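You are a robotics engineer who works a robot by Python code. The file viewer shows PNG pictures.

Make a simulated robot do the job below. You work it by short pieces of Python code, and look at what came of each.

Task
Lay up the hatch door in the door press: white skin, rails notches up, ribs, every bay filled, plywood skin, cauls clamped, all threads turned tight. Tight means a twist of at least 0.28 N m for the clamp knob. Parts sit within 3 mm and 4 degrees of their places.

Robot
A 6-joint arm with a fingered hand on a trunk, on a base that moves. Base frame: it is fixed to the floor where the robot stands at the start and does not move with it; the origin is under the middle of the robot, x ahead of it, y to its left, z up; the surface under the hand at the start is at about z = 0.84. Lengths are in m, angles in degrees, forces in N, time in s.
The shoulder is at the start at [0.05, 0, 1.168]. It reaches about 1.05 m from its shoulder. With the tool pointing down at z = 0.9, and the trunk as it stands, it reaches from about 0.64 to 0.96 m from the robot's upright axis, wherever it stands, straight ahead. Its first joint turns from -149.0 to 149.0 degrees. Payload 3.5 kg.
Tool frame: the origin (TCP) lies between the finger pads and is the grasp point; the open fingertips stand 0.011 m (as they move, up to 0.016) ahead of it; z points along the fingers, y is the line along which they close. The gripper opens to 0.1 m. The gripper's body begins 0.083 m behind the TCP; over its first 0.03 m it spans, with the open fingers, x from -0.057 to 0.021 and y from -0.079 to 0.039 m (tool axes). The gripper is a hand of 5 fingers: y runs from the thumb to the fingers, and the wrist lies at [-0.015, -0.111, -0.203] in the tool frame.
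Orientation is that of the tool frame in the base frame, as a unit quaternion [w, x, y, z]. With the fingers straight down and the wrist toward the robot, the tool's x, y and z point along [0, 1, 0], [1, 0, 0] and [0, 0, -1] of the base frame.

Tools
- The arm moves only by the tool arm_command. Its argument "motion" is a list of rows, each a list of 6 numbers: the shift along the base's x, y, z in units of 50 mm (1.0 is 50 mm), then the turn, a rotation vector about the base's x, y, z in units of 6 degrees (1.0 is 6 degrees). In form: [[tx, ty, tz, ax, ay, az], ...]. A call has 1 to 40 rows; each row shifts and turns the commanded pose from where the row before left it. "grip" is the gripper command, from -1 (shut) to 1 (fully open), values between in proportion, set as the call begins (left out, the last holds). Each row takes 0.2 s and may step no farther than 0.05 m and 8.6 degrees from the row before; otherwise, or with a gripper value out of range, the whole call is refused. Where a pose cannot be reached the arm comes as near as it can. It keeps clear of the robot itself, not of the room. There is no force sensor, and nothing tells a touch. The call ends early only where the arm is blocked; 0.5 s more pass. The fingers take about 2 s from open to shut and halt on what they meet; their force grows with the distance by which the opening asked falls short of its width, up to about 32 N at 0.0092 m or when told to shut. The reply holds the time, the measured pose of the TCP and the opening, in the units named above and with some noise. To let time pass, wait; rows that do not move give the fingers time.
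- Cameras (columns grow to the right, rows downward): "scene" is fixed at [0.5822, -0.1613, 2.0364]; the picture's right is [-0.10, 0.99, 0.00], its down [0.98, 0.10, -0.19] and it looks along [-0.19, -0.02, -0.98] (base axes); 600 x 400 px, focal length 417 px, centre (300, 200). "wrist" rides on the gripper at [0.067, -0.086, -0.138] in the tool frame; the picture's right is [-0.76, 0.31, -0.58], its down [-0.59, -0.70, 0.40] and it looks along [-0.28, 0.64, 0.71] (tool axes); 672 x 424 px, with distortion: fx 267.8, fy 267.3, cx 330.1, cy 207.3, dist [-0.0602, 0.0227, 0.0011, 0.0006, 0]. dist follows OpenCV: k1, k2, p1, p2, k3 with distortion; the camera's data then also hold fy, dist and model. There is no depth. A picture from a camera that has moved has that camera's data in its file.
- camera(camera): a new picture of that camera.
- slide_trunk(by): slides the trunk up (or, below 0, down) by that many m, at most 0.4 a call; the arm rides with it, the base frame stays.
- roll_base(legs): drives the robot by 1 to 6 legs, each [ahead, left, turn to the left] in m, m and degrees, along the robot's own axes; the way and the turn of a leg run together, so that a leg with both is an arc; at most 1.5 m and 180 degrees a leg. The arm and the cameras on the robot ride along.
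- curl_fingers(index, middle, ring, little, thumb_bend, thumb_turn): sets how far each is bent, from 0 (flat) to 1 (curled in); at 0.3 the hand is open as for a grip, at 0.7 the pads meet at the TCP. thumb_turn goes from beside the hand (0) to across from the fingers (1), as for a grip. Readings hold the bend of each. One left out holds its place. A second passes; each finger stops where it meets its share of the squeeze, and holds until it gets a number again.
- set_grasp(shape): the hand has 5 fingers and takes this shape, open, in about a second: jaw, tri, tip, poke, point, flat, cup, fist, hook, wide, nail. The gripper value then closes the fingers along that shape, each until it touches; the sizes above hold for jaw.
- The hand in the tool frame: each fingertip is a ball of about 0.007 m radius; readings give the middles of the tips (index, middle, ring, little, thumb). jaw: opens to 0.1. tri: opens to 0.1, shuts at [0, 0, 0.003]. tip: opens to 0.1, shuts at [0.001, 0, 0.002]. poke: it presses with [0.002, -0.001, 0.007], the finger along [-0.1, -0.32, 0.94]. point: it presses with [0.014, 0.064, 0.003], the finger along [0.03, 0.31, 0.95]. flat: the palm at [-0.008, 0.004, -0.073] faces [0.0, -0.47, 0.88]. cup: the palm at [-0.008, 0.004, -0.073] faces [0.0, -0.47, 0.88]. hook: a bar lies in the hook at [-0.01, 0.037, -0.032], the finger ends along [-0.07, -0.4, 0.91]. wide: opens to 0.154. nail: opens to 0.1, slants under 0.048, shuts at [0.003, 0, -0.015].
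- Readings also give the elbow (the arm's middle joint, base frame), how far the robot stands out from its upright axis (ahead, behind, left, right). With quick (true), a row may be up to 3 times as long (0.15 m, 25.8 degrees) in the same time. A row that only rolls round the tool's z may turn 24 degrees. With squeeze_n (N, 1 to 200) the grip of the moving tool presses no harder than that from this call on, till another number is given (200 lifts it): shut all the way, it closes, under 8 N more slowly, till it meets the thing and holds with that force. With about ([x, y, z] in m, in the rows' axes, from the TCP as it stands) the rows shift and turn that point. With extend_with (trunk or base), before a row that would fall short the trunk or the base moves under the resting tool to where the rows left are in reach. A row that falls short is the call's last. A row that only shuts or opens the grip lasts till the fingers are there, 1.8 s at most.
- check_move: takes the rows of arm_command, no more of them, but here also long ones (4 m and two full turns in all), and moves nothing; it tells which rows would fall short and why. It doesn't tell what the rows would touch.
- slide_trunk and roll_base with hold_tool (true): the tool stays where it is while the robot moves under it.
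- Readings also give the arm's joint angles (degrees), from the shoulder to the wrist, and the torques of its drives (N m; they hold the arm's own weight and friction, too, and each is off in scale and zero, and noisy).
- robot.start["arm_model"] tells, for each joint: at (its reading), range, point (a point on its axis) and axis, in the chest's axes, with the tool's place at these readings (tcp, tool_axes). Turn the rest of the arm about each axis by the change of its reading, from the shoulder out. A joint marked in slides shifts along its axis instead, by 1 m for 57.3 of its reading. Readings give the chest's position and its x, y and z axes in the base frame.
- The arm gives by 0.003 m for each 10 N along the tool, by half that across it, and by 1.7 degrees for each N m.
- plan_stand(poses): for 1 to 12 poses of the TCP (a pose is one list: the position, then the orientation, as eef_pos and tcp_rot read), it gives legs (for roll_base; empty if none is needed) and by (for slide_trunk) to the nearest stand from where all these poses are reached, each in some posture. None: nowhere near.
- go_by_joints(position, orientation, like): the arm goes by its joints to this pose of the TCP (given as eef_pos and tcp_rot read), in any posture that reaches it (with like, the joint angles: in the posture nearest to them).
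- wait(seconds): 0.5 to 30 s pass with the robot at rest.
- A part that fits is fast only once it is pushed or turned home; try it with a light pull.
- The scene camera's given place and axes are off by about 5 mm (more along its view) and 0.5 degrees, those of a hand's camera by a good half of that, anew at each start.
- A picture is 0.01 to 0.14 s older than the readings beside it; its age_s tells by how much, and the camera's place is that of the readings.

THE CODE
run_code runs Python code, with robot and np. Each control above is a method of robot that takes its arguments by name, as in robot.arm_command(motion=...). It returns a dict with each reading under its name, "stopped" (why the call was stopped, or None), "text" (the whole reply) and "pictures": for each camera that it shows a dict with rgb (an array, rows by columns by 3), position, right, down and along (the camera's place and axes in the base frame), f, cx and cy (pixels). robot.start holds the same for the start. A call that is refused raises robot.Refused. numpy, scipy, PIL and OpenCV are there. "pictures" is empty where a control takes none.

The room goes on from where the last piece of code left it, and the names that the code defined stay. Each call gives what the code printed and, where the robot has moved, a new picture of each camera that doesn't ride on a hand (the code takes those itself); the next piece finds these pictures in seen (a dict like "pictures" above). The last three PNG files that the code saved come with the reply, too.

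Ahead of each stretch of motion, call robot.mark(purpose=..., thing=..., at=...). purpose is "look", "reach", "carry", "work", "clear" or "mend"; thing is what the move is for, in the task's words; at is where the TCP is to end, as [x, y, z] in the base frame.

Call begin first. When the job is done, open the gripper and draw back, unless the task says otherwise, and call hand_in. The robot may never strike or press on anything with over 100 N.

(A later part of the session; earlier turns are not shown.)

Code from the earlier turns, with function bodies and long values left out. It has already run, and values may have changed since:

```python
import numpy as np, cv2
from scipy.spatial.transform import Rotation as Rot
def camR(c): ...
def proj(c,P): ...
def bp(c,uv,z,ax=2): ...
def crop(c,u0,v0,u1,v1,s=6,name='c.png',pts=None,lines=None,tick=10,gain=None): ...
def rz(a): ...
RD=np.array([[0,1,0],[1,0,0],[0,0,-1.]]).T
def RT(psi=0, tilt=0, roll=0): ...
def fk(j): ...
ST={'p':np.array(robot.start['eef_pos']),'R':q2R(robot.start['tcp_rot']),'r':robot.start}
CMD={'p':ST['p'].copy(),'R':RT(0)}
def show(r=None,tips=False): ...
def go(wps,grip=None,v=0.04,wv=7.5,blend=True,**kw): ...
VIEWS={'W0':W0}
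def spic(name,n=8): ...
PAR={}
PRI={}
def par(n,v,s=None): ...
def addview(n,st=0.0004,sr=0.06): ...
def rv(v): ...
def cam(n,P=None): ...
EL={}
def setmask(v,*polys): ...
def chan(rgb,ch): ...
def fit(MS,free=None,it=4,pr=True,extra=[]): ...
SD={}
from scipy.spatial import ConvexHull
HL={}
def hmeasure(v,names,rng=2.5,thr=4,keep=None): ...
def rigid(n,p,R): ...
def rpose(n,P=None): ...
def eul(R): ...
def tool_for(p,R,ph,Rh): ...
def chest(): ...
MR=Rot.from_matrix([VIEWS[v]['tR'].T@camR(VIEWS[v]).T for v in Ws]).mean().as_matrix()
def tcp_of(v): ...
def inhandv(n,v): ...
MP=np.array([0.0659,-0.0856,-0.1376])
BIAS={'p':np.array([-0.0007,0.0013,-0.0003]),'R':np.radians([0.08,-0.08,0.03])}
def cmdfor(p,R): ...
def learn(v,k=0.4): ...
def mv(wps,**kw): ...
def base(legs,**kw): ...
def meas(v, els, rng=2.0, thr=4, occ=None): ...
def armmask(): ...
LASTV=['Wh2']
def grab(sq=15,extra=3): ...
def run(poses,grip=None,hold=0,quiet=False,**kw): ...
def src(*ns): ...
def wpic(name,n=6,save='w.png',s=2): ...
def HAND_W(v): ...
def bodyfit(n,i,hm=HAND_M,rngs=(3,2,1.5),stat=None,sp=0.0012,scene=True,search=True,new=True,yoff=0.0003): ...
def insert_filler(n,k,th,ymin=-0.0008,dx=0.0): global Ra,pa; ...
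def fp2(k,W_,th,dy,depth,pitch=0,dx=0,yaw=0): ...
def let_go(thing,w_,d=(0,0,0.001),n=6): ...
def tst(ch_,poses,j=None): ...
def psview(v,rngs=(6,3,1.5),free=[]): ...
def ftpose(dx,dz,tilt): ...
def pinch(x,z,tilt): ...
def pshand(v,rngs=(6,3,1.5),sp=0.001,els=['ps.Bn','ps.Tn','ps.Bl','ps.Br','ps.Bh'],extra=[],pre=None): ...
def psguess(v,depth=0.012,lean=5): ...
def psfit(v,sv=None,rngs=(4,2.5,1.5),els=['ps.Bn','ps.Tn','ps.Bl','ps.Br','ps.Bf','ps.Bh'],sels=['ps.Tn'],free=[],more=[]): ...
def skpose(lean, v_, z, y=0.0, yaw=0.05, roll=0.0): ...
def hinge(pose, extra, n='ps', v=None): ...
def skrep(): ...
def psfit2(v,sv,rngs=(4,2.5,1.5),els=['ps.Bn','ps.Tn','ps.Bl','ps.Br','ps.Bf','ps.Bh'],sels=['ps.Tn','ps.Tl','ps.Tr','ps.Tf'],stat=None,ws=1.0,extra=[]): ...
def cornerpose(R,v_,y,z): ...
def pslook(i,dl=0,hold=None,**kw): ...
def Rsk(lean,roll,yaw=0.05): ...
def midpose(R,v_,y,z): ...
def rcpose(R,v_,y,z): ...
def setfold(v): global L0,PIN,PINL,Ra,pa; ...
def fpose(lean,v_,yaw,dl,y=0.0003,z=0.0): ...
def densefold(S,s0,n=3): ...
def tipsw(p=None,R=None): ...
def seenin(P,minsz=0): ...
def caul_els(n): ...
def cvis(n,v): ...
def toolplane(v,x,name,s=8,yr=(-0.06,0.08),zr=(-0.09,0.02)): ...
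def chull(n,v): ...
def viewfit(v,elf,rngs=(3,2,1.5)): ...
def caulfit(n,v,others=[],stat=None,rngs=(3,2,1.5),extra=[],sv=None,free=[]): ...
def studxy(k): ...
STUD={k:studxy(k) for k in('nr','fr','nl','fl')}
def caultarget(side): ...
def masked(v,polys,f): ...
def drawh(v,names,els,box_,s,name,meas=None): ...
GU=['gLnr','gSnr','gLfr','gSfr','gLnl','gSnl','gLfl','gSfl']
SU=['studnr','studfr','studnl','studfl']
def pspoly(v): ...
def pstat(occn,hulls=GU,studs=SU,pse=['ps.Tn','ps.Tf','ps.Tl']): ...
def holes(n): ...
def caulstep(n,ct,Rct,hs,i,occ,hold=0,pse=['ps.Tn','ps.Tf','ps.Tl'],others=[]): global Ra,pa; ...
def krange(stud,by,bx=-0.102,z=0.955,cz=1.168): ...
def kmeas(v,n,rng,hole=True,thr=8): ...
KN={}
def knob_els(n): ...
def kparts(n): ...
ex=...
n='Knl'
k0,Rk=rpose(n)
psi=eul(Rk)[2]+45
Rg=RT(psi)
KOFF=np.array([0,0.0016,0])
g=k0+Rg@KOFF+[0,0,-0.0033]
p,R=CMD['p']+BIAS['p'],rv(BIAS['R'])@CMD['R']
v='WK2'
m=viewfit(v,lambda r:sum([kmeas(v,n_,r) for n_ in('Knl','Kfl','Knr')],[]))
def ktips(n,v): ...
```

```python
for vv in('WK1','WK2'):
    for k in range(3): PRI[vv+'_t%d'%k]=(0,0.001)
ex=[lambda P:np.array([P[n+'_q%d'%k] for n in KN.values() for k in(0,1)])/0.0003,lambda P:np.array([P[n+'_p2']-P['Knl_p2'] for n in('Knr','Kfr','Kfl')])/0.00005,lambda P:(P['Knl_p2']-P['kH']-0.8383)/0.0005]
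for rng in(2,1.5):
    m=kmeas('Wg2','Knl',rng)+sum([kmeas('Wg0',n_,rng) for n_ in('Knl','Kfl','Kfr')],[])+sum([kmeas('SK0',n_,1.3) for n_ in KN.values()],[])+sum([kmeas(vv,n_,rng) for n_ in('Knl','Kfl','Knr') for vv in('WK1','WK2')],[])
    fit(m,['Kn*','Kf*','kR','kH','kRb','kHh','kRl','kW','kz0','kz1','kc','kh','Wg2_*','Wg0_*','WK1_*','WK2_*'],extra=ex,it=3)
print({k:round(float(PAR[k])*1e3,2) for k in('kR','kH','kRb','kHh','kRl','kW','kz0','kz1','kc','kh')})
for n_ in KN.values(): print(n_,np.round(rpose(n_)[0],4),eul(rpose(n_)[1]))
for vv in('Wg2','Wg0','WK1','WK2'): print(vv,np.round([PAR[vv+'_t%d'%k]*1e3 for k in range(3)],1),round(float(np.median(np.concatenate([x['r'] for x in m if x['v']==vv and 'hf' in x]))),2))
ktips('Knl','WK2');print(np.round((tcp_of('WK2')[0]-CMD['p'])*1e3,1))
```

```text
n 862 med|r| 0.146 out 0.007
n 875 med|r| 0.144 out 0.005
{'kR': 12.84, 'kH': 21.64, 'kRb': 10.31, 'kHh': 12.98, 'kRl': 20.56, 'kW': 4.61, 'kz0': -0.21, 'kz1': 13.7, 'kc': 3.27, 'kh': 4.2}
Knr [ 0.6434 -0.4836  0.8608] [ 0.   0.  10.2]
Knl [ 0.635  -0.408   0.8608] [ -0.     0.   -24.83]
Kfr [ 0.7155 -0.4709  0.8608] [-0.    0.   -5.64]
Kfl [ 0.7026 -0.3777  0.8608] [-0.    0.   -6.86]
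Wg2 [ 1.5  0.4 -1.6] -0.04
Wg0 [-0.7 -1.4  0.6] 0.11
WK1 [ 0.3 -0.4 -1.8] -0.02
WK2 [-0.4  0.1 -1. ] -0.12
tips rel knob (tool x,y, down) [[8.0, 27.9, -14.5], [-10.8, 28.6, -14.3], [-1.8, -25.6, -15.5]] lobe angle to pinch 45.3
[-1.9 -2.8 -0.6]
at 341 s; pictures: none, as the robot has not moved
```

```python
learn('WK2',0.6)
k0,Rk=rpose(n);Rg=RT(eul(Rk)[2]+45);g=k0+Rg@(KOFF+[0.0003,0,0])+[0,0,-0.0033]
mv([(g+[0,0,0.012],Rg,0.01),(g,Rg,0.007)])
grab(14)
def HAND_K(v):
    # hand outline, tight round the fingertips
    c=cam(v);T=np.array(VIEWS[v]['rd']['fingertips']);t,R=tcp_of(v);i_,m_,th=proj(c,t+T[[0,1,4]]@R.T)
    return np.array([i_+[-12,2],i_+[-7,-11],[345,168],[398,140],[415,130],[672,150],[672,424],[555,424],[520,370],[460,295],[430,318],[385,352],[350,356],th+[20,38],th+[-10,28],th+[-15,0],th+[-9,-13],th+[3,-15],th+[16,-8],[340,282],[347,258],m_+[2,13],m_+[-9,8]],np.int32)
def kfit(n,v,rngs=(3,2,1.5),more=None,extra=[],free=[],pr=True):
    for rng in rngs:
        m=kmeas(v,n,rng)+(more(v,rng) if more else [])
        fit(m,[n+'_*']+([v+'_*'] if more else [])+free,pr=pr and rng==rngs[-1],extra=extra,it=3)
    p,R=rpose(n);a,b=inhandv(n,v)
    if pr: print(n,np.round(p,4),'rpy',eul(R),'| in hand',np.round(a*1e3,1),eul(RD@b),'view',np.round([PAR[v+'_t%d'%k]*1e3 for k in range(3)],1),'sd',np.round([SD[n+'_p%d'%k]*1e3 for k in range(3)],2),np.round([np.degrees(SD[n+'_q%d'%k]) for k in range(3)],1))
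    return m
v='WK3';wpic(v,save=None);addview(v,0.001,0.12);setmask(v,HAND_K(v))
t,R=tcp_of(v);tp=CMD['p']+BIAS['p']
for k in range(3): PAR[v+'_t%d'%k]=(tp-t)[k]
m=kfit(n,v,rngs=(4,3,2,1.5));ktips(n,v)
drawh(v,kparts(n),[n+'.h'],(270,190,390,310),8,'w.png',meas=m)
```

```text
err [-2.  -2.7 -0.1] bias [-2.1 -2.2 -0.4] [-0.2  -0.39  0.24]
t 341.7 p [0.6364, -0.4069, 0.8582] err mm [-2.1 -1.9  0.4] deg [ 0.09 -0.18  0.27] w 0.0399 stop None
  j [-2.7, 79.8, 0.0, 6.8, 15.3, -45.3, -24.9] tq [2.69, 18.66, 0.1, -3.47, 0.64, 0.82, -0.07] base [-0.1007, -0.4879, 0.1] chest z 1.1682
grab t 343.5 w 0.0255 tips [[0.0079, 0.0191, 0.0037], [-0.0093, 0.0189, 0.0038], [0.0004, -0.0217, 0.0031]] bend [0.61, 0.61, 0.99, 1.0, 0.59, 1.0]
n 67 med|r| 0.099 out 0.0
Knl [ 0.6322 -0.4078  0.8622] rpy [ -0.86   0.3  -28.21] | in hand [ 0.9 -4.1 -4.7] [ -1.07  -0.18 -48.4 ] view [ 0.7 -0.2 -1.6] sd [0.23 0.1  0.34] [0.6 0.7 0.3]
tips rel knob (tool x,y, down) [[7.0, 23.2, 8.4], [-10.1, 23.0, 8.6], [-0.5, -17.6, 7.7]] lobe angle to pinch 41.6
at 343 s; pictures: scene, w.png
```

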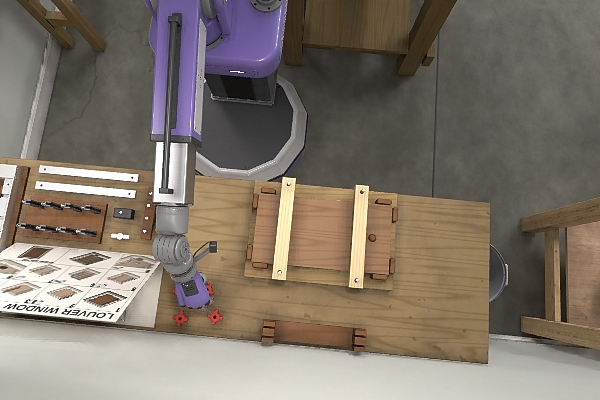

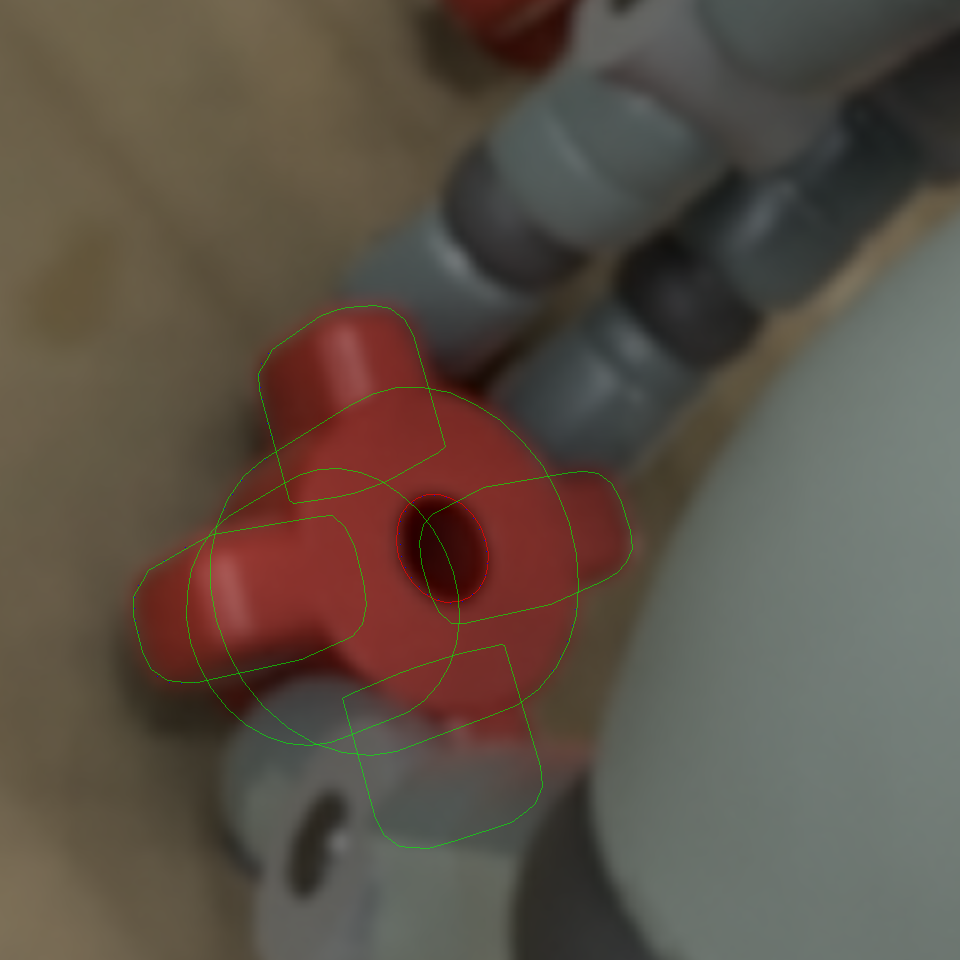

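```python
def HAND_T(v):
    c=cam(v);T=np.array(VIEWS[v]['rd']['fingertips']);t,R=tcp_of(v);th=proj(c,t+T[[4]]@R.T)[0]
    return np.array([[400,200],[672,150],[672,424],[555,424],[520,370],[460,295],[430,318],[385,352],[350,356],th+[20,38],th+[-10,28],th+[-16,0],th+[-10,-13],th+[3,-16],th+[16,-10],[341,279],[346,262],[356,240],[372,220]],np.int32)
setmask(v,HAND_T(v))
m=kfit(n,v,rngs=(2,1.5));ktips(n,v);pa,Ra=inhandv(n,v)
print(HAND_T(v)[9:15].tolist())
drawh(v,kparts(n),[n+'.h'],(270,190,390,310),8,'w.png',meas=m)
print({k:krange(k,-0.488) for k in STUD})
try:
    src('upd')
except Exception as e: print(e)
```

```text
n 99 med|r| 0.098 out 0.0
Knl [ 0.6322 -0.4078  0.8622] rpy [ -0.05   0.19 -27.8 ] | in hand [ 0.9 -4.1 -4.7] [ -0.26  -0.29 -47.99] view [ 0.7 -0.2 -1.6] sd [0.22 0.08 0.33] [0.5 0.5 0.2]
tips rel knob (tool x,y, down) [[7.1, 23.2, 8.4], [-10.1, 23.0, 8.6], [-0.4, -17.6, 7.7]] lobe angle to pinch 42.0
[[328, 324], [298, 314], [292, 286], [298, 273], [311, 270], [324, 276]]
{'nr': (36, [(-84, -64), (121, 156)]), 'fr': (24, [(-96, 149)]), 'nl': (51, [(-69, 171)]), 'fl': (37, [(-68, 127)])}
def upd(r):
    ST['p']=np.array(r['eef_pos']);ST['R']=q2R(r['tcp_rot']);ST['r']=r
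at 343 s; pictures: w.png
```

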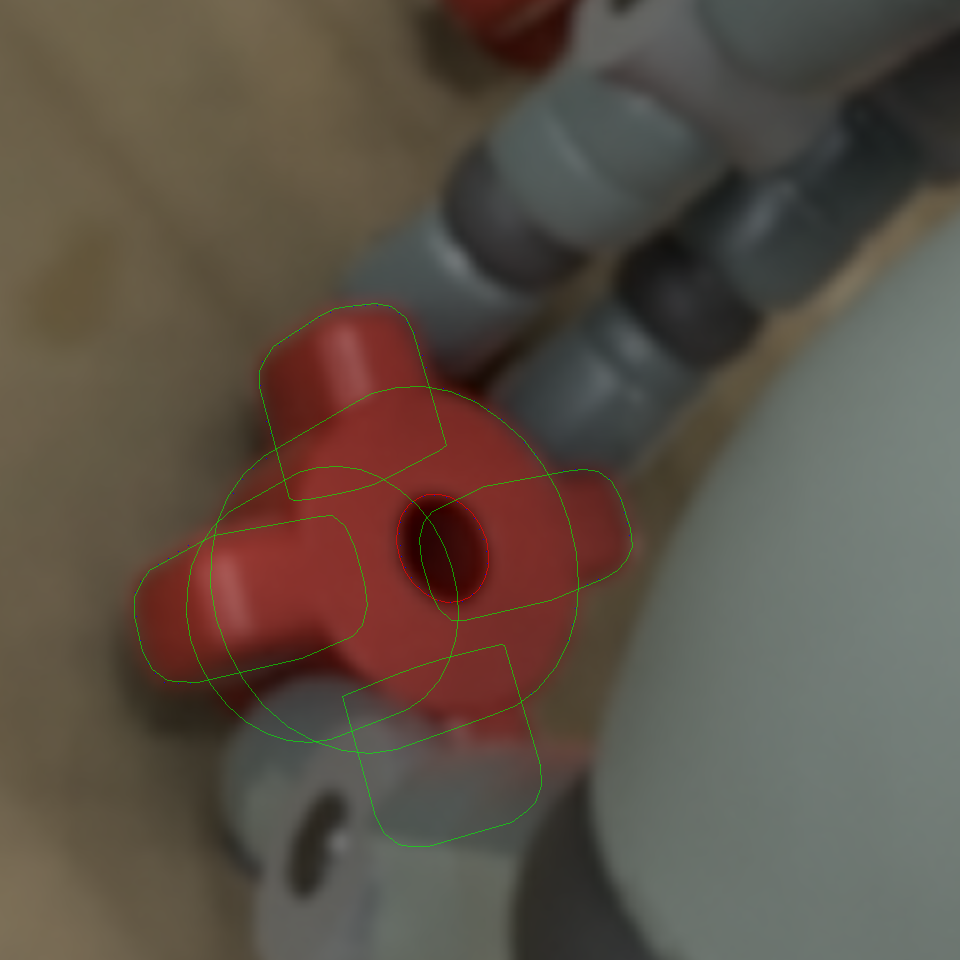

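```python
for rng in(2,1.5):
    m=kmeas(v,n,rng)+kmeas('WK2','Kfl',rng)*0;fit(m,[n+'_*','kR','kRl','kW','kh','kRb'],extra=[lambda P:(P[n+'_p2']-0.8610)/0.0001],it=3,pr=False)
print({k:round(float(PAR[k])*1e3,2) for k in('kR','kH','kRb','kHh','kRl','kW','kz0','kz1','kc','kh')})
pa,Ra=inhandv(n,v);print(np.round(pa*1e3,1),eul(RD@Ra));ktips(n,v)
def kpose(s,ztop,psi,d=(0,0)):
    # tool pose that holds the knob upright over stud s
    yaw=eul(RD@Ra)[2];return tool_for(np.r_[STUD[s][:2]+d,ztop],rz(psi+yaw),pa,Ra)
s='fr';ph,Rh=kpose(s,0.970,143);print(ph,np.round(Rh[:,2],3))
p,R=CMD['p']+BIAS['p'],rv(BIAS['R'])@CMD['R']
robot.mark(purpose='carry',thing='clamp knob',at=[float(ph[0]),float(ph[1]),0.958])
w=[cmdfor(p+[0,0,0.022],R)+(0.012,)];BIAS['p']=np.array([-0.002,-0.001,-0.0005]);BIAS['R']=np.radians([-0.15,-0.1,0.3])
go(w+[cmdfor([0.615,-0.34,0.955],RT(70))+(0.03,),cmdfor(ph+[0.005,-0.02,0.012],RT(128))+(0.03,),cmdfor(ph,Rh)+(0.012,)],wv=8.4)
v='WK4';sv='SK4';wpic(v,save=None);addview(v,0.002,0.15);setmask(v,HAND_T(v));spic(sv);setmask(sv,*armmask())
t,R=tcp_of(v);rigid(n,t+R@pa,R@Ra)
drawh(v,kparts(n)+GU+SU,[n+'.h']+cvis('C1',v)+cvis('C2',v),(0,0,560,424),2,'w.png');crop(VIEWS[sv],230,200,340,310,s=8,name='s.png',tick=20)
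```

```text
{'kR': 12.95, 'kH': 21.64, 'kRb': 10.31, 'kHh': 12.98, 'kRl': 20.72, 'kW': 4.75, 'kz0': -0.21, 'kz1': 13.7, 'kc': 3.27, 'kh': 4.3}
[ 0.3 -3.4 -3.5] [ -0.39  -0.19 -48.1 ]
tips rel knob (tool x,y, down) [[7.6, 22.5, 7.2], [-9.6, 22.3, 7.5], [0.1, -18.3, 6.6]] lobe angle to pinch 41.9
[ 0.56569602 -0.21011743  0.96647865] [-0.006 -0.004 -1.   ]
t 347.4 p [0.5664, -0.2126, 0.9667] err mm [-1.3 -3.5 -0.3] deg [ 0.23 -0.01  0.17] w 0.0231 stop None
  j [-17.2, 90.2, 0.0, 15.4, 31.9, -111.2, -119.8] tq [1.86, 22.34, 0.04, 0.02, 1.19, -0.52, 0.02] base [-0.1007, -0.4879, 0.1] chest z 1.1682
at 347 s; pictures: scene, w.png, s.png
```

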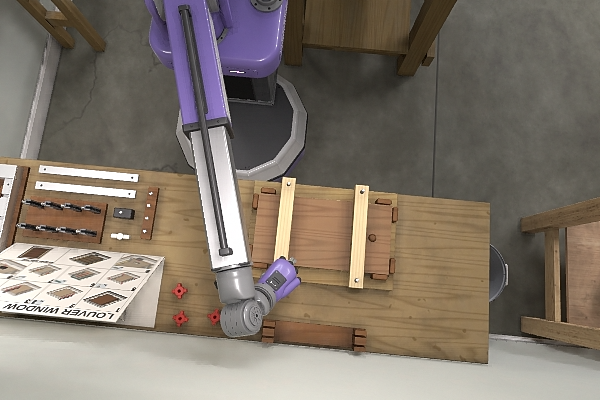

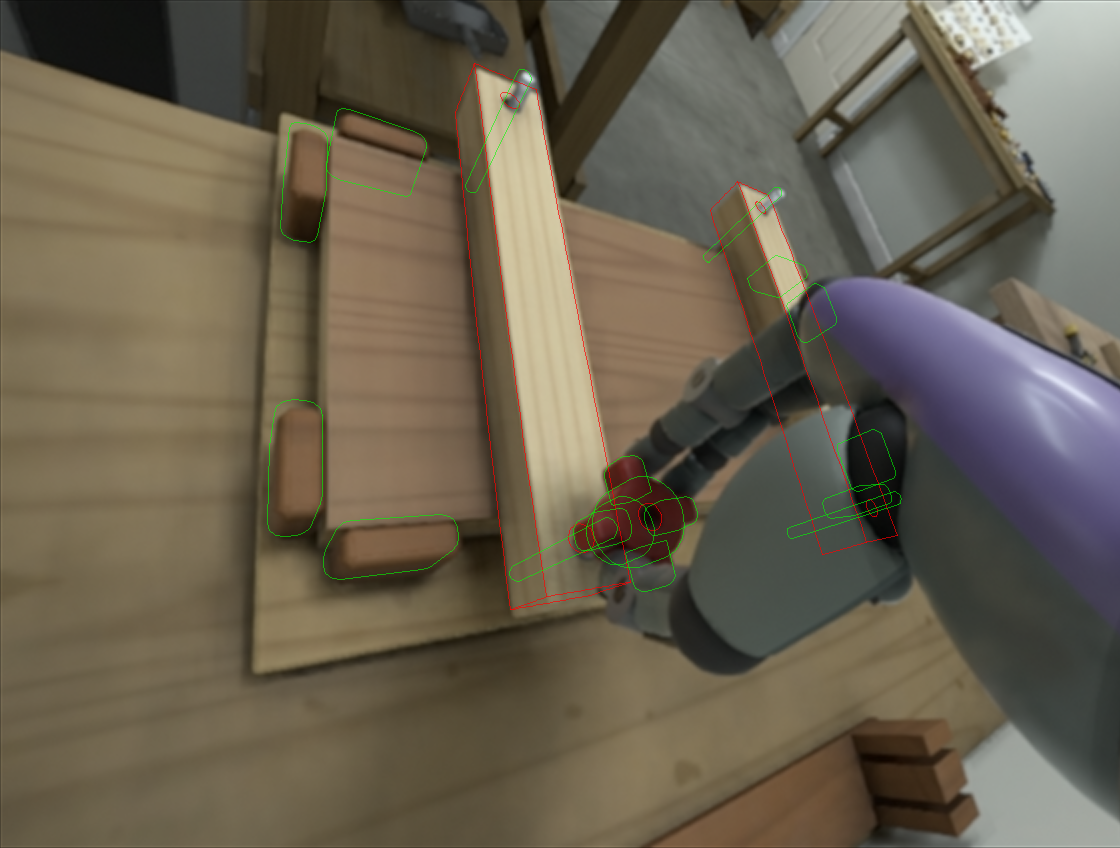

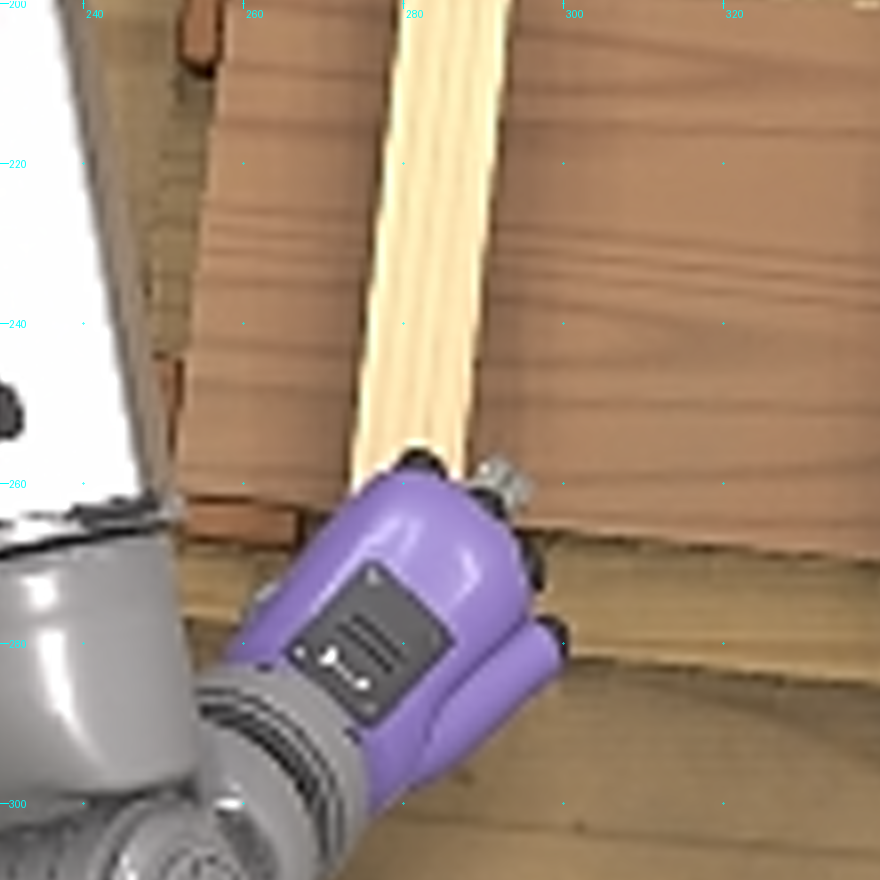

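```python
def kpoly(n,v):
    c=cam(v);uv=proj(c,np.concatenate([HL[e]['f'](PAR) for e in kparts(n)]));return uv[ConvexHull(uv).vertices]
def studtop(k):
    def f(P):
        Q=HL['stud'+k]['f'](P).copy();Q[:,2]=np.maximum(Q[:,2],0.9235);return Q
    HL['tip'+k]=dict(f=f,ch='Y',pol=-1)
for k in STUD: studtop(k)
PLACED={}
def scene_stat(held=None):
    def f(v,rng):
        oc=[HAND_K(v)]+[kpoly(k,v) for k in ([held] if held else [])+list(PLACED.values()) if ((rpose(k)[0]-cam(v)['position'])@cam(v)['along'])>0.05]
        m=[];cz=cam(v)['position'];ch=[]
        for cn in('C1','C2'):
            try: ch.append(chull(cn,v))
            except Exception: continue
            m+=meas(v,[e for e in cvis(cn,v) if e[3]!='h' and e[3]!='u'],rng,occ=oc)
        try: pp=[pspoly(v)]
        except Exception: pp=[]
        m+=masked(v,oc+ch+pp,lambda:hmeasure(v,GU,rng+0.5,4))
        m+=masked(v,oc,lambda:hmeasure(v,['tip'+k for k in STUD if k not in PLACED],rng,5))
        return m
    return f
cex=[lambda P:np.array([P[c+'_p2']-0.9229 for c in('C1','C2')])/0.0003,lambda P:np.array([Rot.from_matrix(rpose(c,P)[1]).as_rotvec()[:2] for c in('C1','C2')]).ravel()/0.002]
def cauls_scene(sv,rng=1.2,skip=[]): return meas(sv,['C1.t*','C2.t*'],rng,thr=6,occ=skip)
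for rng in(1.5,1.2): fit(cauls_scene('SK1',rng),['C1_*','C2_*'],extra=cex,pr=False)
for c_ in('C1','C2'): print(c_,np.round(rpose(c_)[0],4),eul(rpose(c_)[1]))
def kreport(n,s):
    p,R=rpose(n);b=p-R[:,2]*PAR['kH'];print('  knob bottom - stud top',np.round((b-STUD[s])*1e3,1),'top',np.round((p-STUD[s])*1e3,1),'rpy',eul(R))
def inh_prior(n,v,pa_,Ra_,sp=(0.001,0.0008,0.0004),sr=1.0):
    def f(P):
        c=VIEWS[v];g=lambda k:np.array([P[v+k+str(j)] for j in range(3)])
        R=rv(g('_r'))@camR(c).T@MR.T;t=c['position']+g('_t')-R@MP;p,Rn=rpose(n,P)
        return np.r_[(R.T@(p-t)-pa_)/sp,Rot.from_matrix(R.T@Rn@Ra_.T).as_rotvec()/np.radians([sr,sr,5])]
    return f
for rng in(5,4,3,2,1.5): m=scene_stat(n)(v,rng);fit(m,[v+'_*'],pr=rng==1.5,it=3)
t,R=tcp_of(v);rigid(n,t+R@pa,R@Ra)
m=kfit(n,v,rngs=(3,2,1.5),more=scene_stat(n),extra=[inh_prior(n,v,pa,Ra)]);kreport(n,s);ktips(n,v)
print(' | '.join('%s %d %.2f'%(x['e'],len(x['r']),np.median(x['r'])) for x in m));print('tcp-cmd',np.round((tcp_of(v)[0]-CMD['p'])*1e3,1))
drawh(v,kparts(n)+GU+['tip'+k for k in STUD],[n+'.h']+cvis('C1',v)+cvis('C2',v),(120,20,420,330),4,'w.png',meas=m)
```

```text
C1 [ 0.4496 -0.2133  0.9229] [-0.    0.01  0.02]
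C2 [ 0.4516 -0.0128  0.9229] [0.   0.01 0.39]
n 308 med|r| 0.146 out 0.052
n 402 med|r| 0.157 out 0.052
Knl [ 0.5698 -0.2167  0.9709] rpy [ 0.59  1.01 96.45] | in hand [ 0.2 -3.1 -3. ] [  0.08   1.12 -46.45] view [-2.1 -0.5  1.1] sd [0.13 0.21 0.36] [0.4 0.5 0.3]
  knob bottom - stud top [ 1.4 -4.7  7.3] top [ 1.6 -4.3 29. ] rpy [ 0.59  1.01 96.45]
tips rel knob (tool x,y, down) [[7.5, 21.4, 7.4], [-7.7, 22.7, 6.6], [0.1, -17.9, 6.2]] lobe angle to pinch 43.6
Knl.hub 16 0.47 | Knl.l0 11 0.02 | Knl.l1 26 0.28 | Knl.l2 17 -0.20 | Knl.h 24 -0.12 | C1.tn 17 -0.14 | C1.tf 4 -0.11 | C1.tr 60 0.11 | C1.tl 44 0.05 | C1.vnr 11 0.03 | C2.tn 7 0.10 | C2.tr 16 0.01 | C2.tl 11 -0.03 | C2.vnr 9 -0.07 | gSnr 34 -0.04 | gLfr 16 -0.22 | gSfr 27 -0.30 | tipnr 30 0.05 | tipnl 22 -0.15
tcp-cmd [-0.2 -5.6  0.9]
at 347 s; pictures: w.png
```

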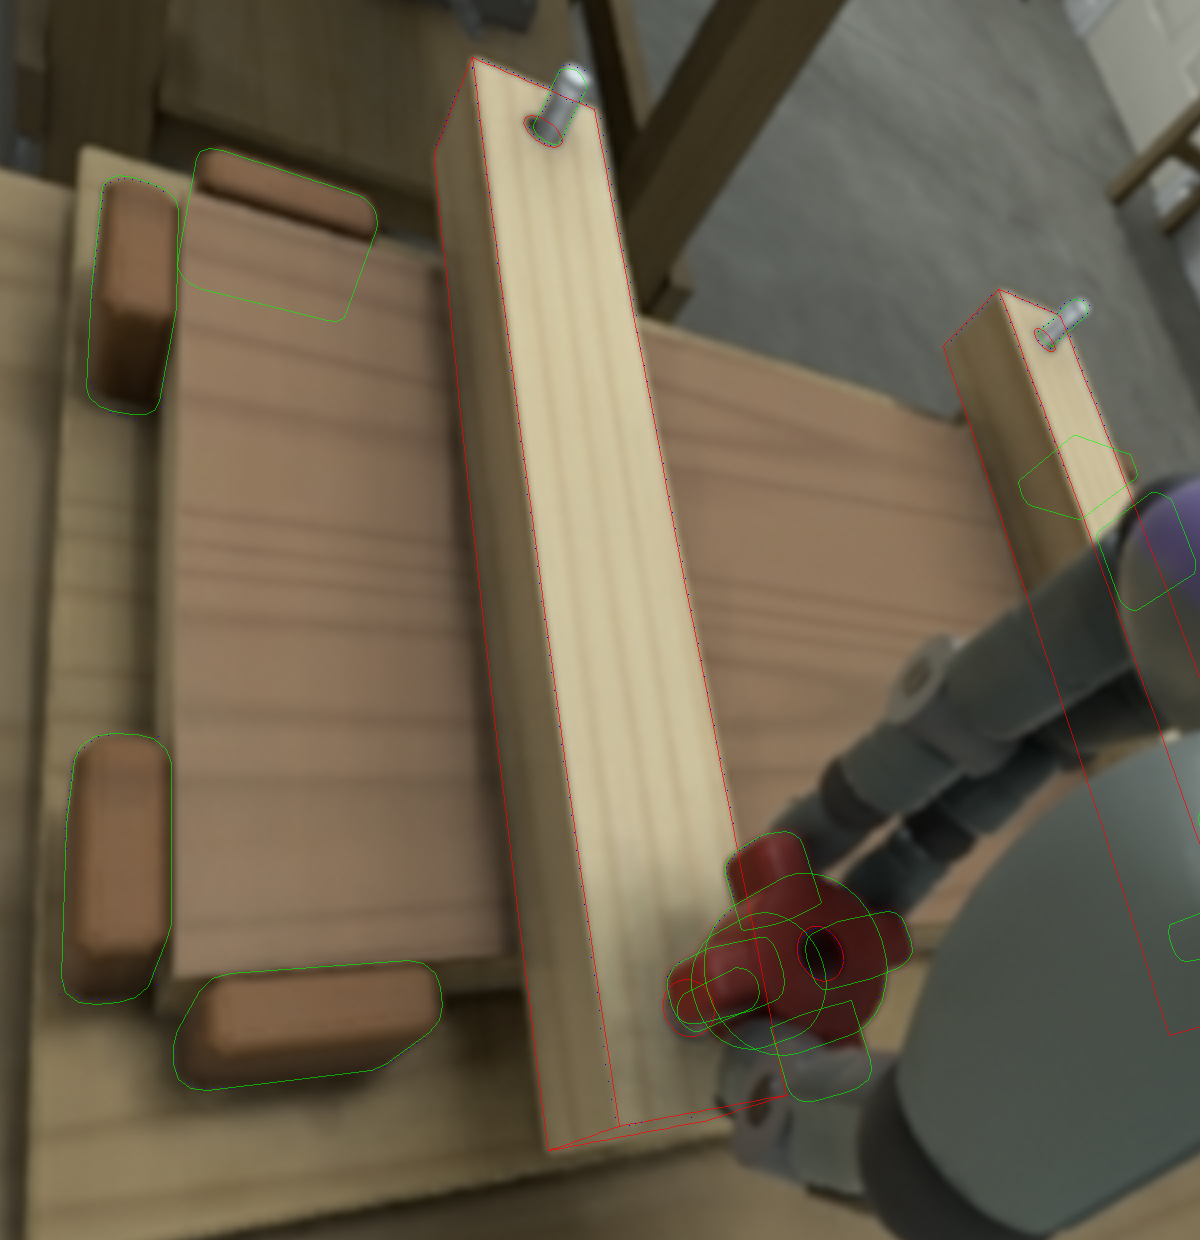

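```python
rs=[robot.camera(camera='wrist') for i in range(6)]
print([k for k in rs[0]])
for r in rs: print(r.get('eef_pos'),np.round(r['pictures']['wrist']['position'],4),r.get('joint angles'),r.get('joint torques'))
print(np.round(CMD['p'],4),np.round(tcp_of('WK4')[0],4),MP)
j=np.array(ST['r']['joint angles']);pp,RR=fk(j);print(np.round(pp+chest(),4),ST['r']['chest axes'],chest())
print(ST['r']['text'])
```

```text
['stopped', 'text', 'taken', 'pictures']
None [ 0.5993 -0.3185  1.1041] None None
None [ 0.5993 -0.3185  1.1041] None None
None [ 0.5993 -0.3185  1.1041] None None
None [ 0.5993 -0.3185  1.1041] None None
None [ 0.5993 -0.3185  1.1041] None None
None [ 0.5993 -0.3185  1.1041] None None
[ 0.5677 -0.2091  0.967 ] [ 0.5675 -0.2147  0.9679] [ 0.0659 -0.0856 -0.1376]
[ 0.5651 -0.2086  0.9691] [[1.0, -0.0033, -0.0011], [0.0033, 1.0, -0.0012], [0.0011, 0.0012, 1.0]] [-0.1005 -0.4865  1.1682]
time_s: 347.4
eef_pos: [0.5664, -0.2126, 0.9667]
tcp_rot: [-0.003, -0.445, 0.895, 0.003]
gripper_width: 0.0231
shape: tri
bend: [0.61, 0.6, 1.0, 1.0, 0.59, 1.0]
fingertips: [[0.0077, 0.0182, 0.0046], [-0.0075, 0.0196, 0.0037], [-0.0234, -0.0189, -0.0547], [-0.0322, -0.0169, -0.0622], [0.0003, -0.021, 0.003]]
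joint angles: [-17.2, 90.2, 0.0, 15.4, 31.9, -111.2, -119.8]
joint torques: [1.86, 22.34, 0.04, 0.02, 1.19, -0.52, 0.02]
elbow: [0.5666, -0.2981, 1.1708]
joints allow a turn about the tool's z of: [240.0, -10.0]
trunk travel left (down, up): [-0.663, 0.047]
robot x, y, heading: [-0.1007, -0.4879, 0.1]
stands out: [0.825, 0.332, 0.341, 0.316]
chest position: [-0.1005, -0.4865, 1.1682]
chest axes: [[1.0, -0.0033, -0.0011], [0.0033, 1.0, -0.0012], [0.0011, 0.0012, 1.0]]
at 347 s; pictures: none, as the robot has not moved
```

```python
KC=[4]
def klook(n,s,held=True,name='w.png',sp=(0.001,0.0008,0.0004),e=None,pr=True,sr=1.0):
    KC[0]+=1;v='WK%d'%KC[0];wpic(v,save=None);addview(v,0.002,0.15);setmask(v,HAND_T(v))
    if e is not None:
        t,R=tcp_of(v)
        for k in range(3): PAR[v+'_t%d'%k]=0.5*(CMD['p']+e-t)[k]
    t,R=tcp_of(v);rigid(n,t+R@pa,R@Ra)
    for rng in(5,3,2): m=scene_stat(n)(v,rng);fit(m,[v+'_*'],pr=False,it=3)
    t,R=tcp_of(v);rigid(n,t+R@pa,R@Ra)
    m=kfit(n,v,rngs=(4,2.5,1.5),more=scene_stat(n),extra=[inh_prior(n,v,pa,Ra,sp,sr)]);kreport(n,s);ktips(n,v);LASTV[0]=v
    print('  tcp-cmd',np.round((tcp_of(v)[0]-CMD['p'])*1e3,1))
    drawh(v,kparts(n)+GU+['tip'+k for k in STUD],[n+'.h']+cvis('C1',v)+cvis('C2',v),(180,130,420,340),4,name,meas=m);return v
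def kmove(n,s,hs,k=1.0,d=(0,0),level=True,**kw):
    # hs: (height of the knob's underside over the stud tip, speed)
    p,R=rpose(n);b=p-R[:,2]*PAR['kH'];dR=rv(np.cross(R[:,2],[0,0,1])*(0.7 if level else 0));sh=np.r_[k*(STUD[s][:2]+d-b[:2]),0]
    w=[(b+sh+[0,0,STUD[s][2]+h-b[2]]+dR@(CMD['p']-b),dR@CMD['R'],sp) for h,sp in hs]
    robot.mark(purpose='carry',thing='clamp knob',at=[float(x) for x in w[-1][0]]);go(w,**kw)
LASTV[0]='WK4';pa,Ra=inhandv(n,'WK4');e=tcp_of('WK4')[0]-CMD['p']
kmove(n,s,[(0.0018,0.004)],k=0.85)
v=klook(n,s,e=e)
```

```text
t 348.2 p [0.5657, -0.2092, 0.9622] err mm [-0.7 -3.9  0.7] deg [0.19 0.17 0.01] w 0.0231 stop None
  j [-17.3, 89.8, 0.0, 15.3, 32.3, -110.3, -120.0] tq [2.48, 22.72, 0.04, -0.05, 1.08, -0.52, -0.08] base [-0.1007, -0.4879, 0.1] chest z 1.1682
n 396 med|r| 0.178 out 0.066
Knl [ 0.5672 -0.2128  0.9655] rpy [ 0.59  0.13 96.56] | in hand [ 0.2 -3.1 -2.8] [  0.6    0.93 -46.17] view [-1.4 -0.8  0.5] sd [0.15 0.21 0.34] [0.4 0.6 0.3]
  knob bottom - stud top [-1.2 -0.5  1.9] top [-1.  -0.4 23.6] rpy [ 0.59  0.13 96.56]
tips rel knob (tool x,y, down) [[7.5, 21.4, 7.3], [-7.7, 22.8, 6.2], [-0.7, -18.9, 6.1]] lobe angle to pinch 43.8
  tcp-cmd [-1.6 -5.5  1.2]
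at 348 s; pictures: scene, w.png
```

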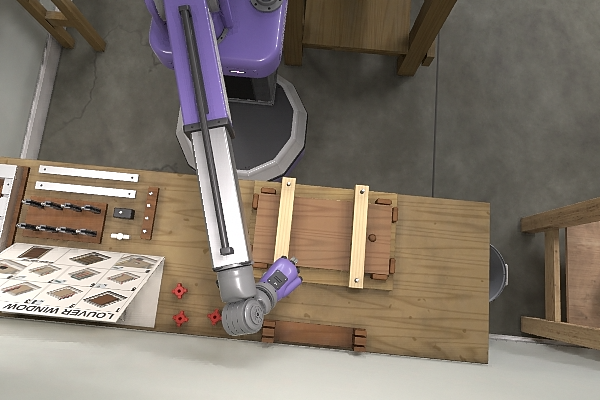

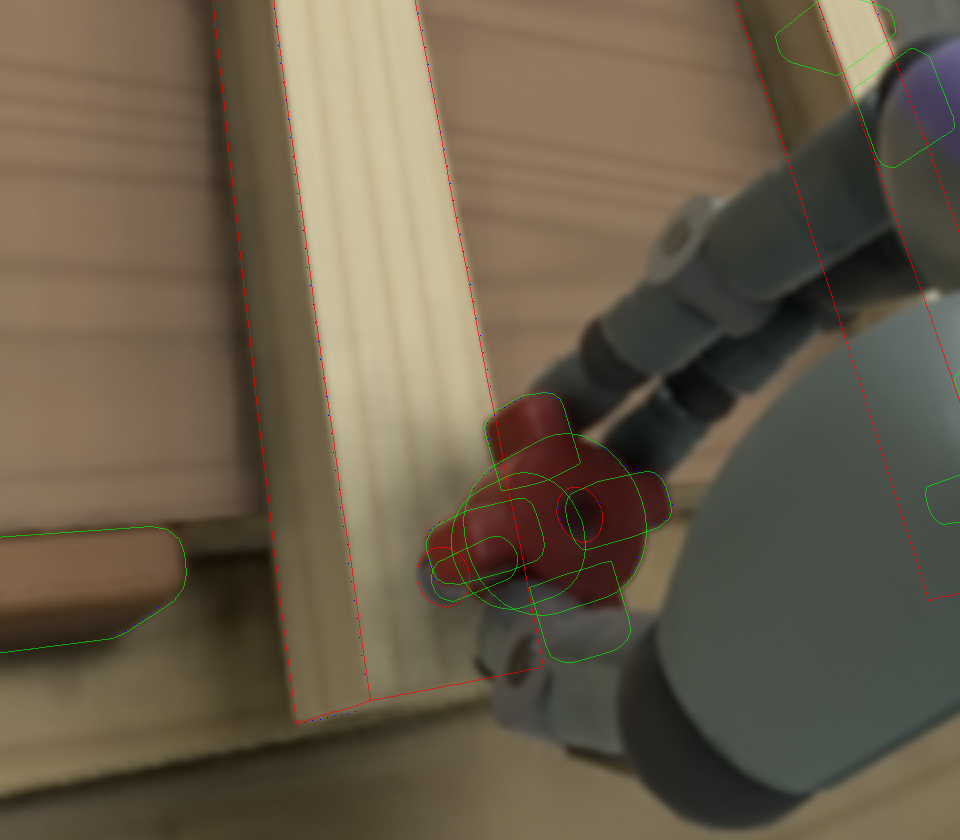

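```python
pa,Ra=inhandv(n,v);e=tcp_of(v)[0]-CMD['p']
kmove(n,s,[(0.001,0.002),(-0.0026,0.002)],k=0.7,level=False)
v=klook(n,s,e=e,sp=(0.001,0.0008,0.001),sr=2)
```

```text
t 349.2 p [0.566, -0.2085, 0.9565] err mm [-1.2 -3.5 -0.5] deg [0.24 0.06 0.01] w 0.0231 stop None
  j [-17.3, 89.5, 0.0, 15.3, 32.3, -110.0, -120.2] tq [2.37, 22.43, 0.01, 0.15, 1.03, -0.5, -0.1] base [-0.1007, -0.4879, 0.1] chest z 1.1682
n 400 med|r| 0.167 out 0.055
Knl [ 0.5673 -0.2121  0.9607] rpy [-1.900e-01  9.000e-02  9.624e+01] | in hand [ 0.  -2.8 -2.3] [ -0.14   0.91 -46.49] view [-0.5 -2.   1.6] sd [0.14 0.26 0.4 ] [0.4 0.6 0.3]
  knob bottom - stud top [-0.9  0.3 -2.9] top [-0.9  0.3 18.8] rpy [-1.900e-01  9.000e-02  9.624e+01]
tips rel knob (tool x,y, down) [[7.6, 21.0, 6.8], [-7.6, 22.4, 5.7], [-0.6, -19.3, 5.6]] lobe angle to pinch 43.5
  tcp-cmd [-2.1 -5.4  1.4]
at 349 s; pictures: scene, w.png
```

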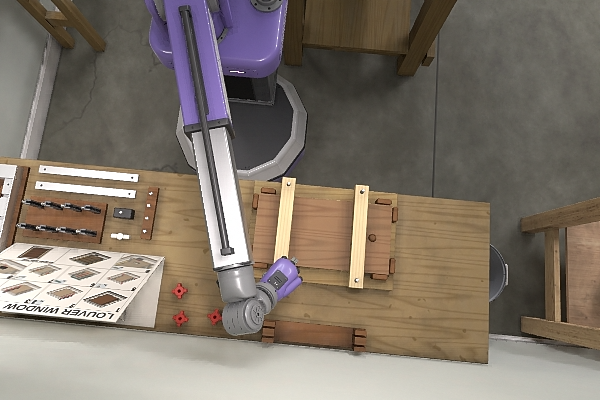

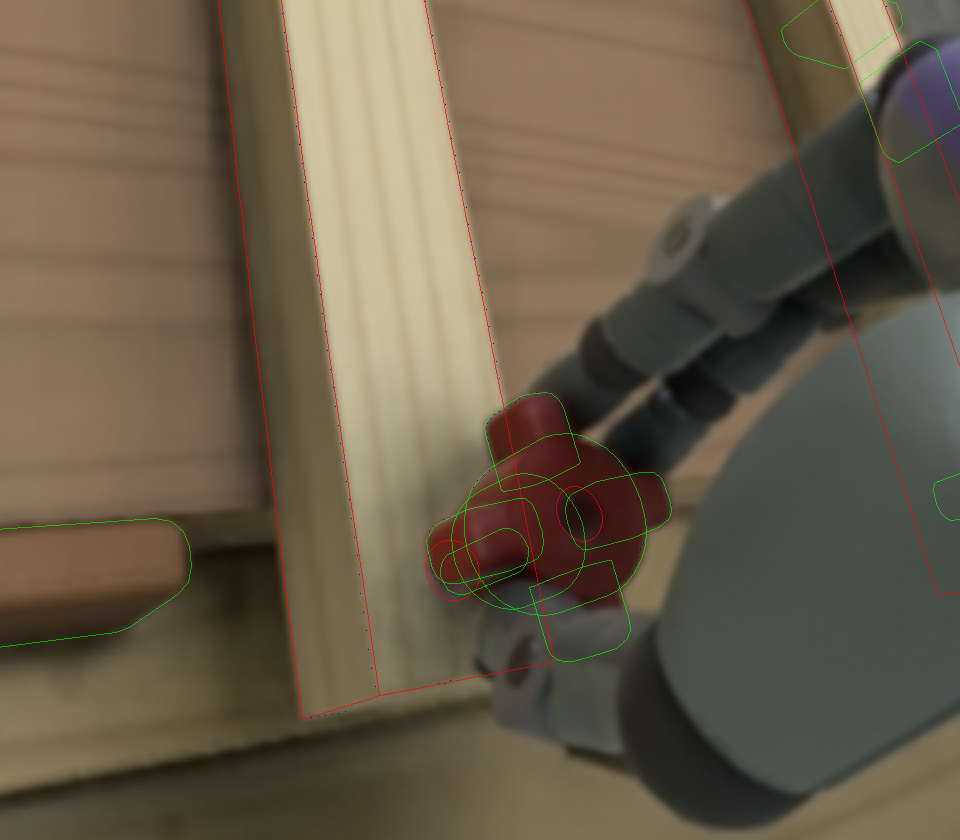

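```python
def kshift(v0,v1):
    # shift of the knob's picture between two wrist views (px)
    a,b=[np.clip(chan(VIEWS[x]['rgb'],'R')-40,0,60)[215:292,275:360].astype(np.float32) for x in(v0,v1)]
    W_=np.eye(2,3,dtype=np.float32)
    try: cv2.findTransformECC(a,b,W_,cv2.MOTION_EUCLIDEAN,(3,60,1e-6),None,3)
    except Exception: return None
    c_=np.array([45,42.]);return np.round(W_[:,:2]@c_+W_[:,2]-c_,2),round(float(np.degrees(np.arctan2(W_[1,0],W_[0,0]))),2)
print(kshift('WK4','WK5'),kshift('WK5','WK6'))
pa0,Ra0=np.array([0.0004,-0.0033,-0.0033]),Ra.copy()
tq0=ST['r']['joint torques'][1]
for i in range(4):
    run([(CMD['p']+[0,0,-0.0025],CMD['R'])],quiet=True);show()
    wpic('tmpk',save=None);sh=kshift('WK6','tmpk');print('  shift',sh,ST['r']['bend'])
    if tq0-ST['r']['joint torques'][1]>1.2 or sh is None or np.abs(sh[0]).max()>0.5: break
pa=pa0;v=klook(n,s,e=e,sp=(0.001,0.0008,0.0003),sr=2)
```

```text
(array([-0.16,  0.32]), -0.23) (array([0.02, 0.09]), 0.2)
t 349.7 p [0.5652, -0.2072, 0.9551] err mm [-2.  -2.2  0.6] deg [0.24 0.06 0.01] w 0.0231 stop None
  j [-17.3, 89.2, 0.0, 15.3, 32.2, -109.8, -120.3] tq [2.33, 22.72, -0.07, -0.06, 1.08, -0.6, -0.07] base [-0.1007, -0.4879, 0.1] chest z 1.1682
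  shift (array([-0.  ,  0.07]), 0.08) [0.61, 0.6, 1.0, 1.0, 0.59, 1.0]
t 350.3 p [0.5653, -0.2081, 0.9516] err mm [-1.9 -3.1 -0.4] deg [0.24 0.06 0.01] w 0.0231 stop None
  j [-17.3, 89.1, 0.0, 15.3, 32.2, -109.7, -120.4] tq [2.02, 22.32, 0.08, 0.07, 1.15, -0.52, -0.01] base [-0.1007, -0.4879, 0.1] chest z 1.1682
  shift (array([-0.02,  0.21]), 0.2) [0.61, 0.6, 1.0, 1.0, 0.59, 1.0]
t 351.0 p [0.5653, -0.2058, 0.9507] err mm [-1.9 -0.8  1.2] deg [0.24 0.06 0.01] w 0.0255 stop None
  j [-17.3, 88.9, 0.0, 15.3, 32.2, -109.5, -120.5] tq [2.54, 22.34, -0.02, -0.25, 0.98, -0.54, -0.09] base [-0.1007, -0.4879, 0.1] chest z 1.1682
  shift (array([ 0.31, -0.54]), 1.01) [0.62, 0.6, 1.0, 1.0, 0.59, 1.0]
n 395 med|r| 0.175 out 0.068
Knl [ 0.5682 -0.2121  0.9542] rpy [ 1.77  0.95 96.07] | in hand [ 0.2 -3.1 -3.1] [  1.78   1.77 -46.66] view [-1.5 -1.7  1. ] sd [0.12 0.18 0.3 ] [0.4 0.6 0.3]
  knob bottom - stud top [-0.7 -0.2 -9.4] top [-0.1  0.3 12.3] rpy [ 1.77  0.95 96.07]
tips rel knob (tool x,y, down) [[7.9, 20.4, 5.6], [-7.8, 22.8, 6.5], [-0.3, -18.1, 6.5]] lobe angle to pinch 43.3
  tcp-cmd [-1.4 -5.1  1.6]
at 351 s; pictures: scene, w.png
```

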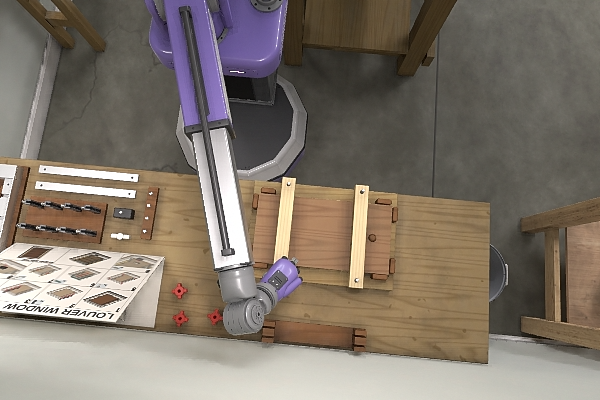

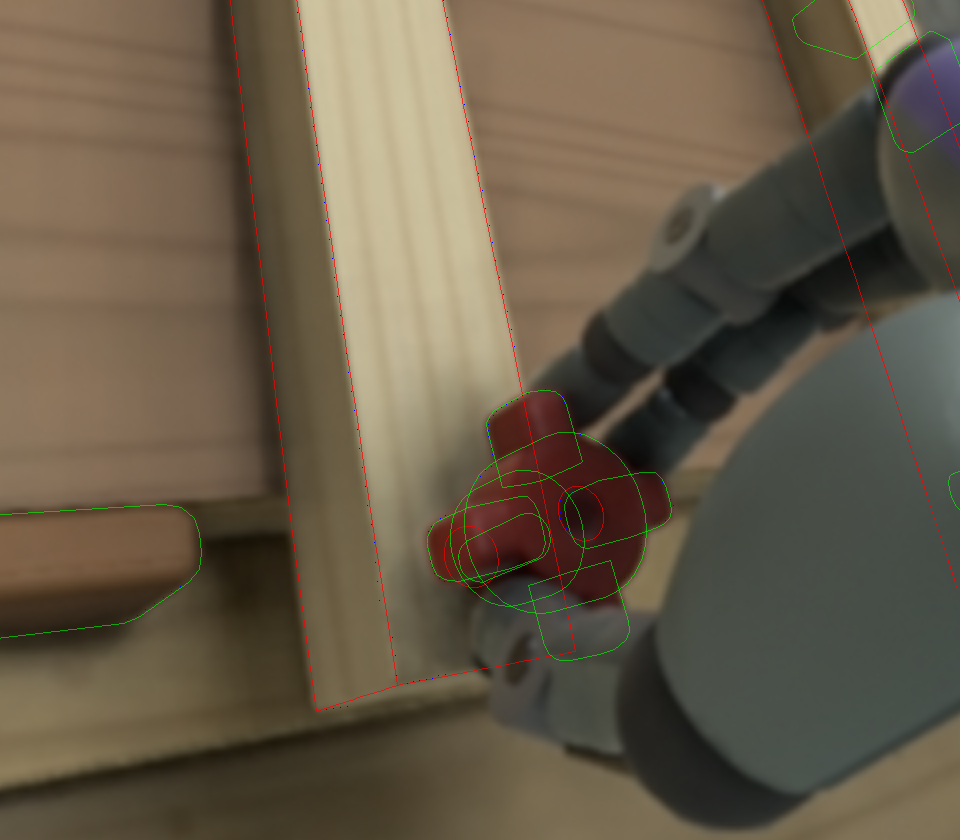

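```python
run([(CMD['p']+[0,0,-0.002],CMD['R'])],quiet=True);show(tips=True)
v=klook(n,s,e=e,sp=(0.001,0.0008,0.0006),sr=2);print(kshift('WK7',v),kshift('WK6',v))
```

```text
t 351.4 p [0.566, -0.2075, 0.9484] err mm [-1.2 -2.5  0.9] deg [0.24 0.06 0.01] w 0.0265 stop None
  j [-17.3, 88.8, 0.0, 15.4, 32.1, -109.4, -120.6] tq [2.46, 22.77, -0.01, 0.0, 1.06, -0.64, -0.06] base [-0.1007, -0.4879, 0.1] chest z 1.1682
  tips [[0.0091, 0.019, 0.0027], [-0.0075, 0.0196, 0.0037], [-0.0234, -0.0189, -0.0547], [-0.0322, -0.0169, -0.0622], [0.0, -0.0213, 0.0032]] bend [0.63, 0.6, 1.0, 1.0, 0.59, 1.0]
n 390 med|r| 0.169 out 0.051
Knl [ 0.5681 -0.2122  0.9525] rpy [ 1.64  1.46 95.48] | in hand [ 0.3 -2.9 -3.2] [  1.61   2.27 -47.26] view [-1.8 -1.4  1.1] sd [0.12 0.24 0.38] [0.4 0.6 0.3]
  knob bottom - stud top [ -0.6  -0.5 -11.1] top [-0.1  0.2 10.6] rpy [ 1.64  1.46 95.48]
tips rel knob (tool x,y, down) [[8.7, 21.9, 5.8], [-7.9, 22.5, 6.6], [-0.4, -18.4, 6.6]] lobe angle to pinch 42.7
  tcp-cmd [-1.2 -5.2  1.8]
(array([ 0.08, -0.43]), 0.55) (array([ 0.4 , -0.97]), 1.61)
at 351 s; pictures: scene, w.png
```

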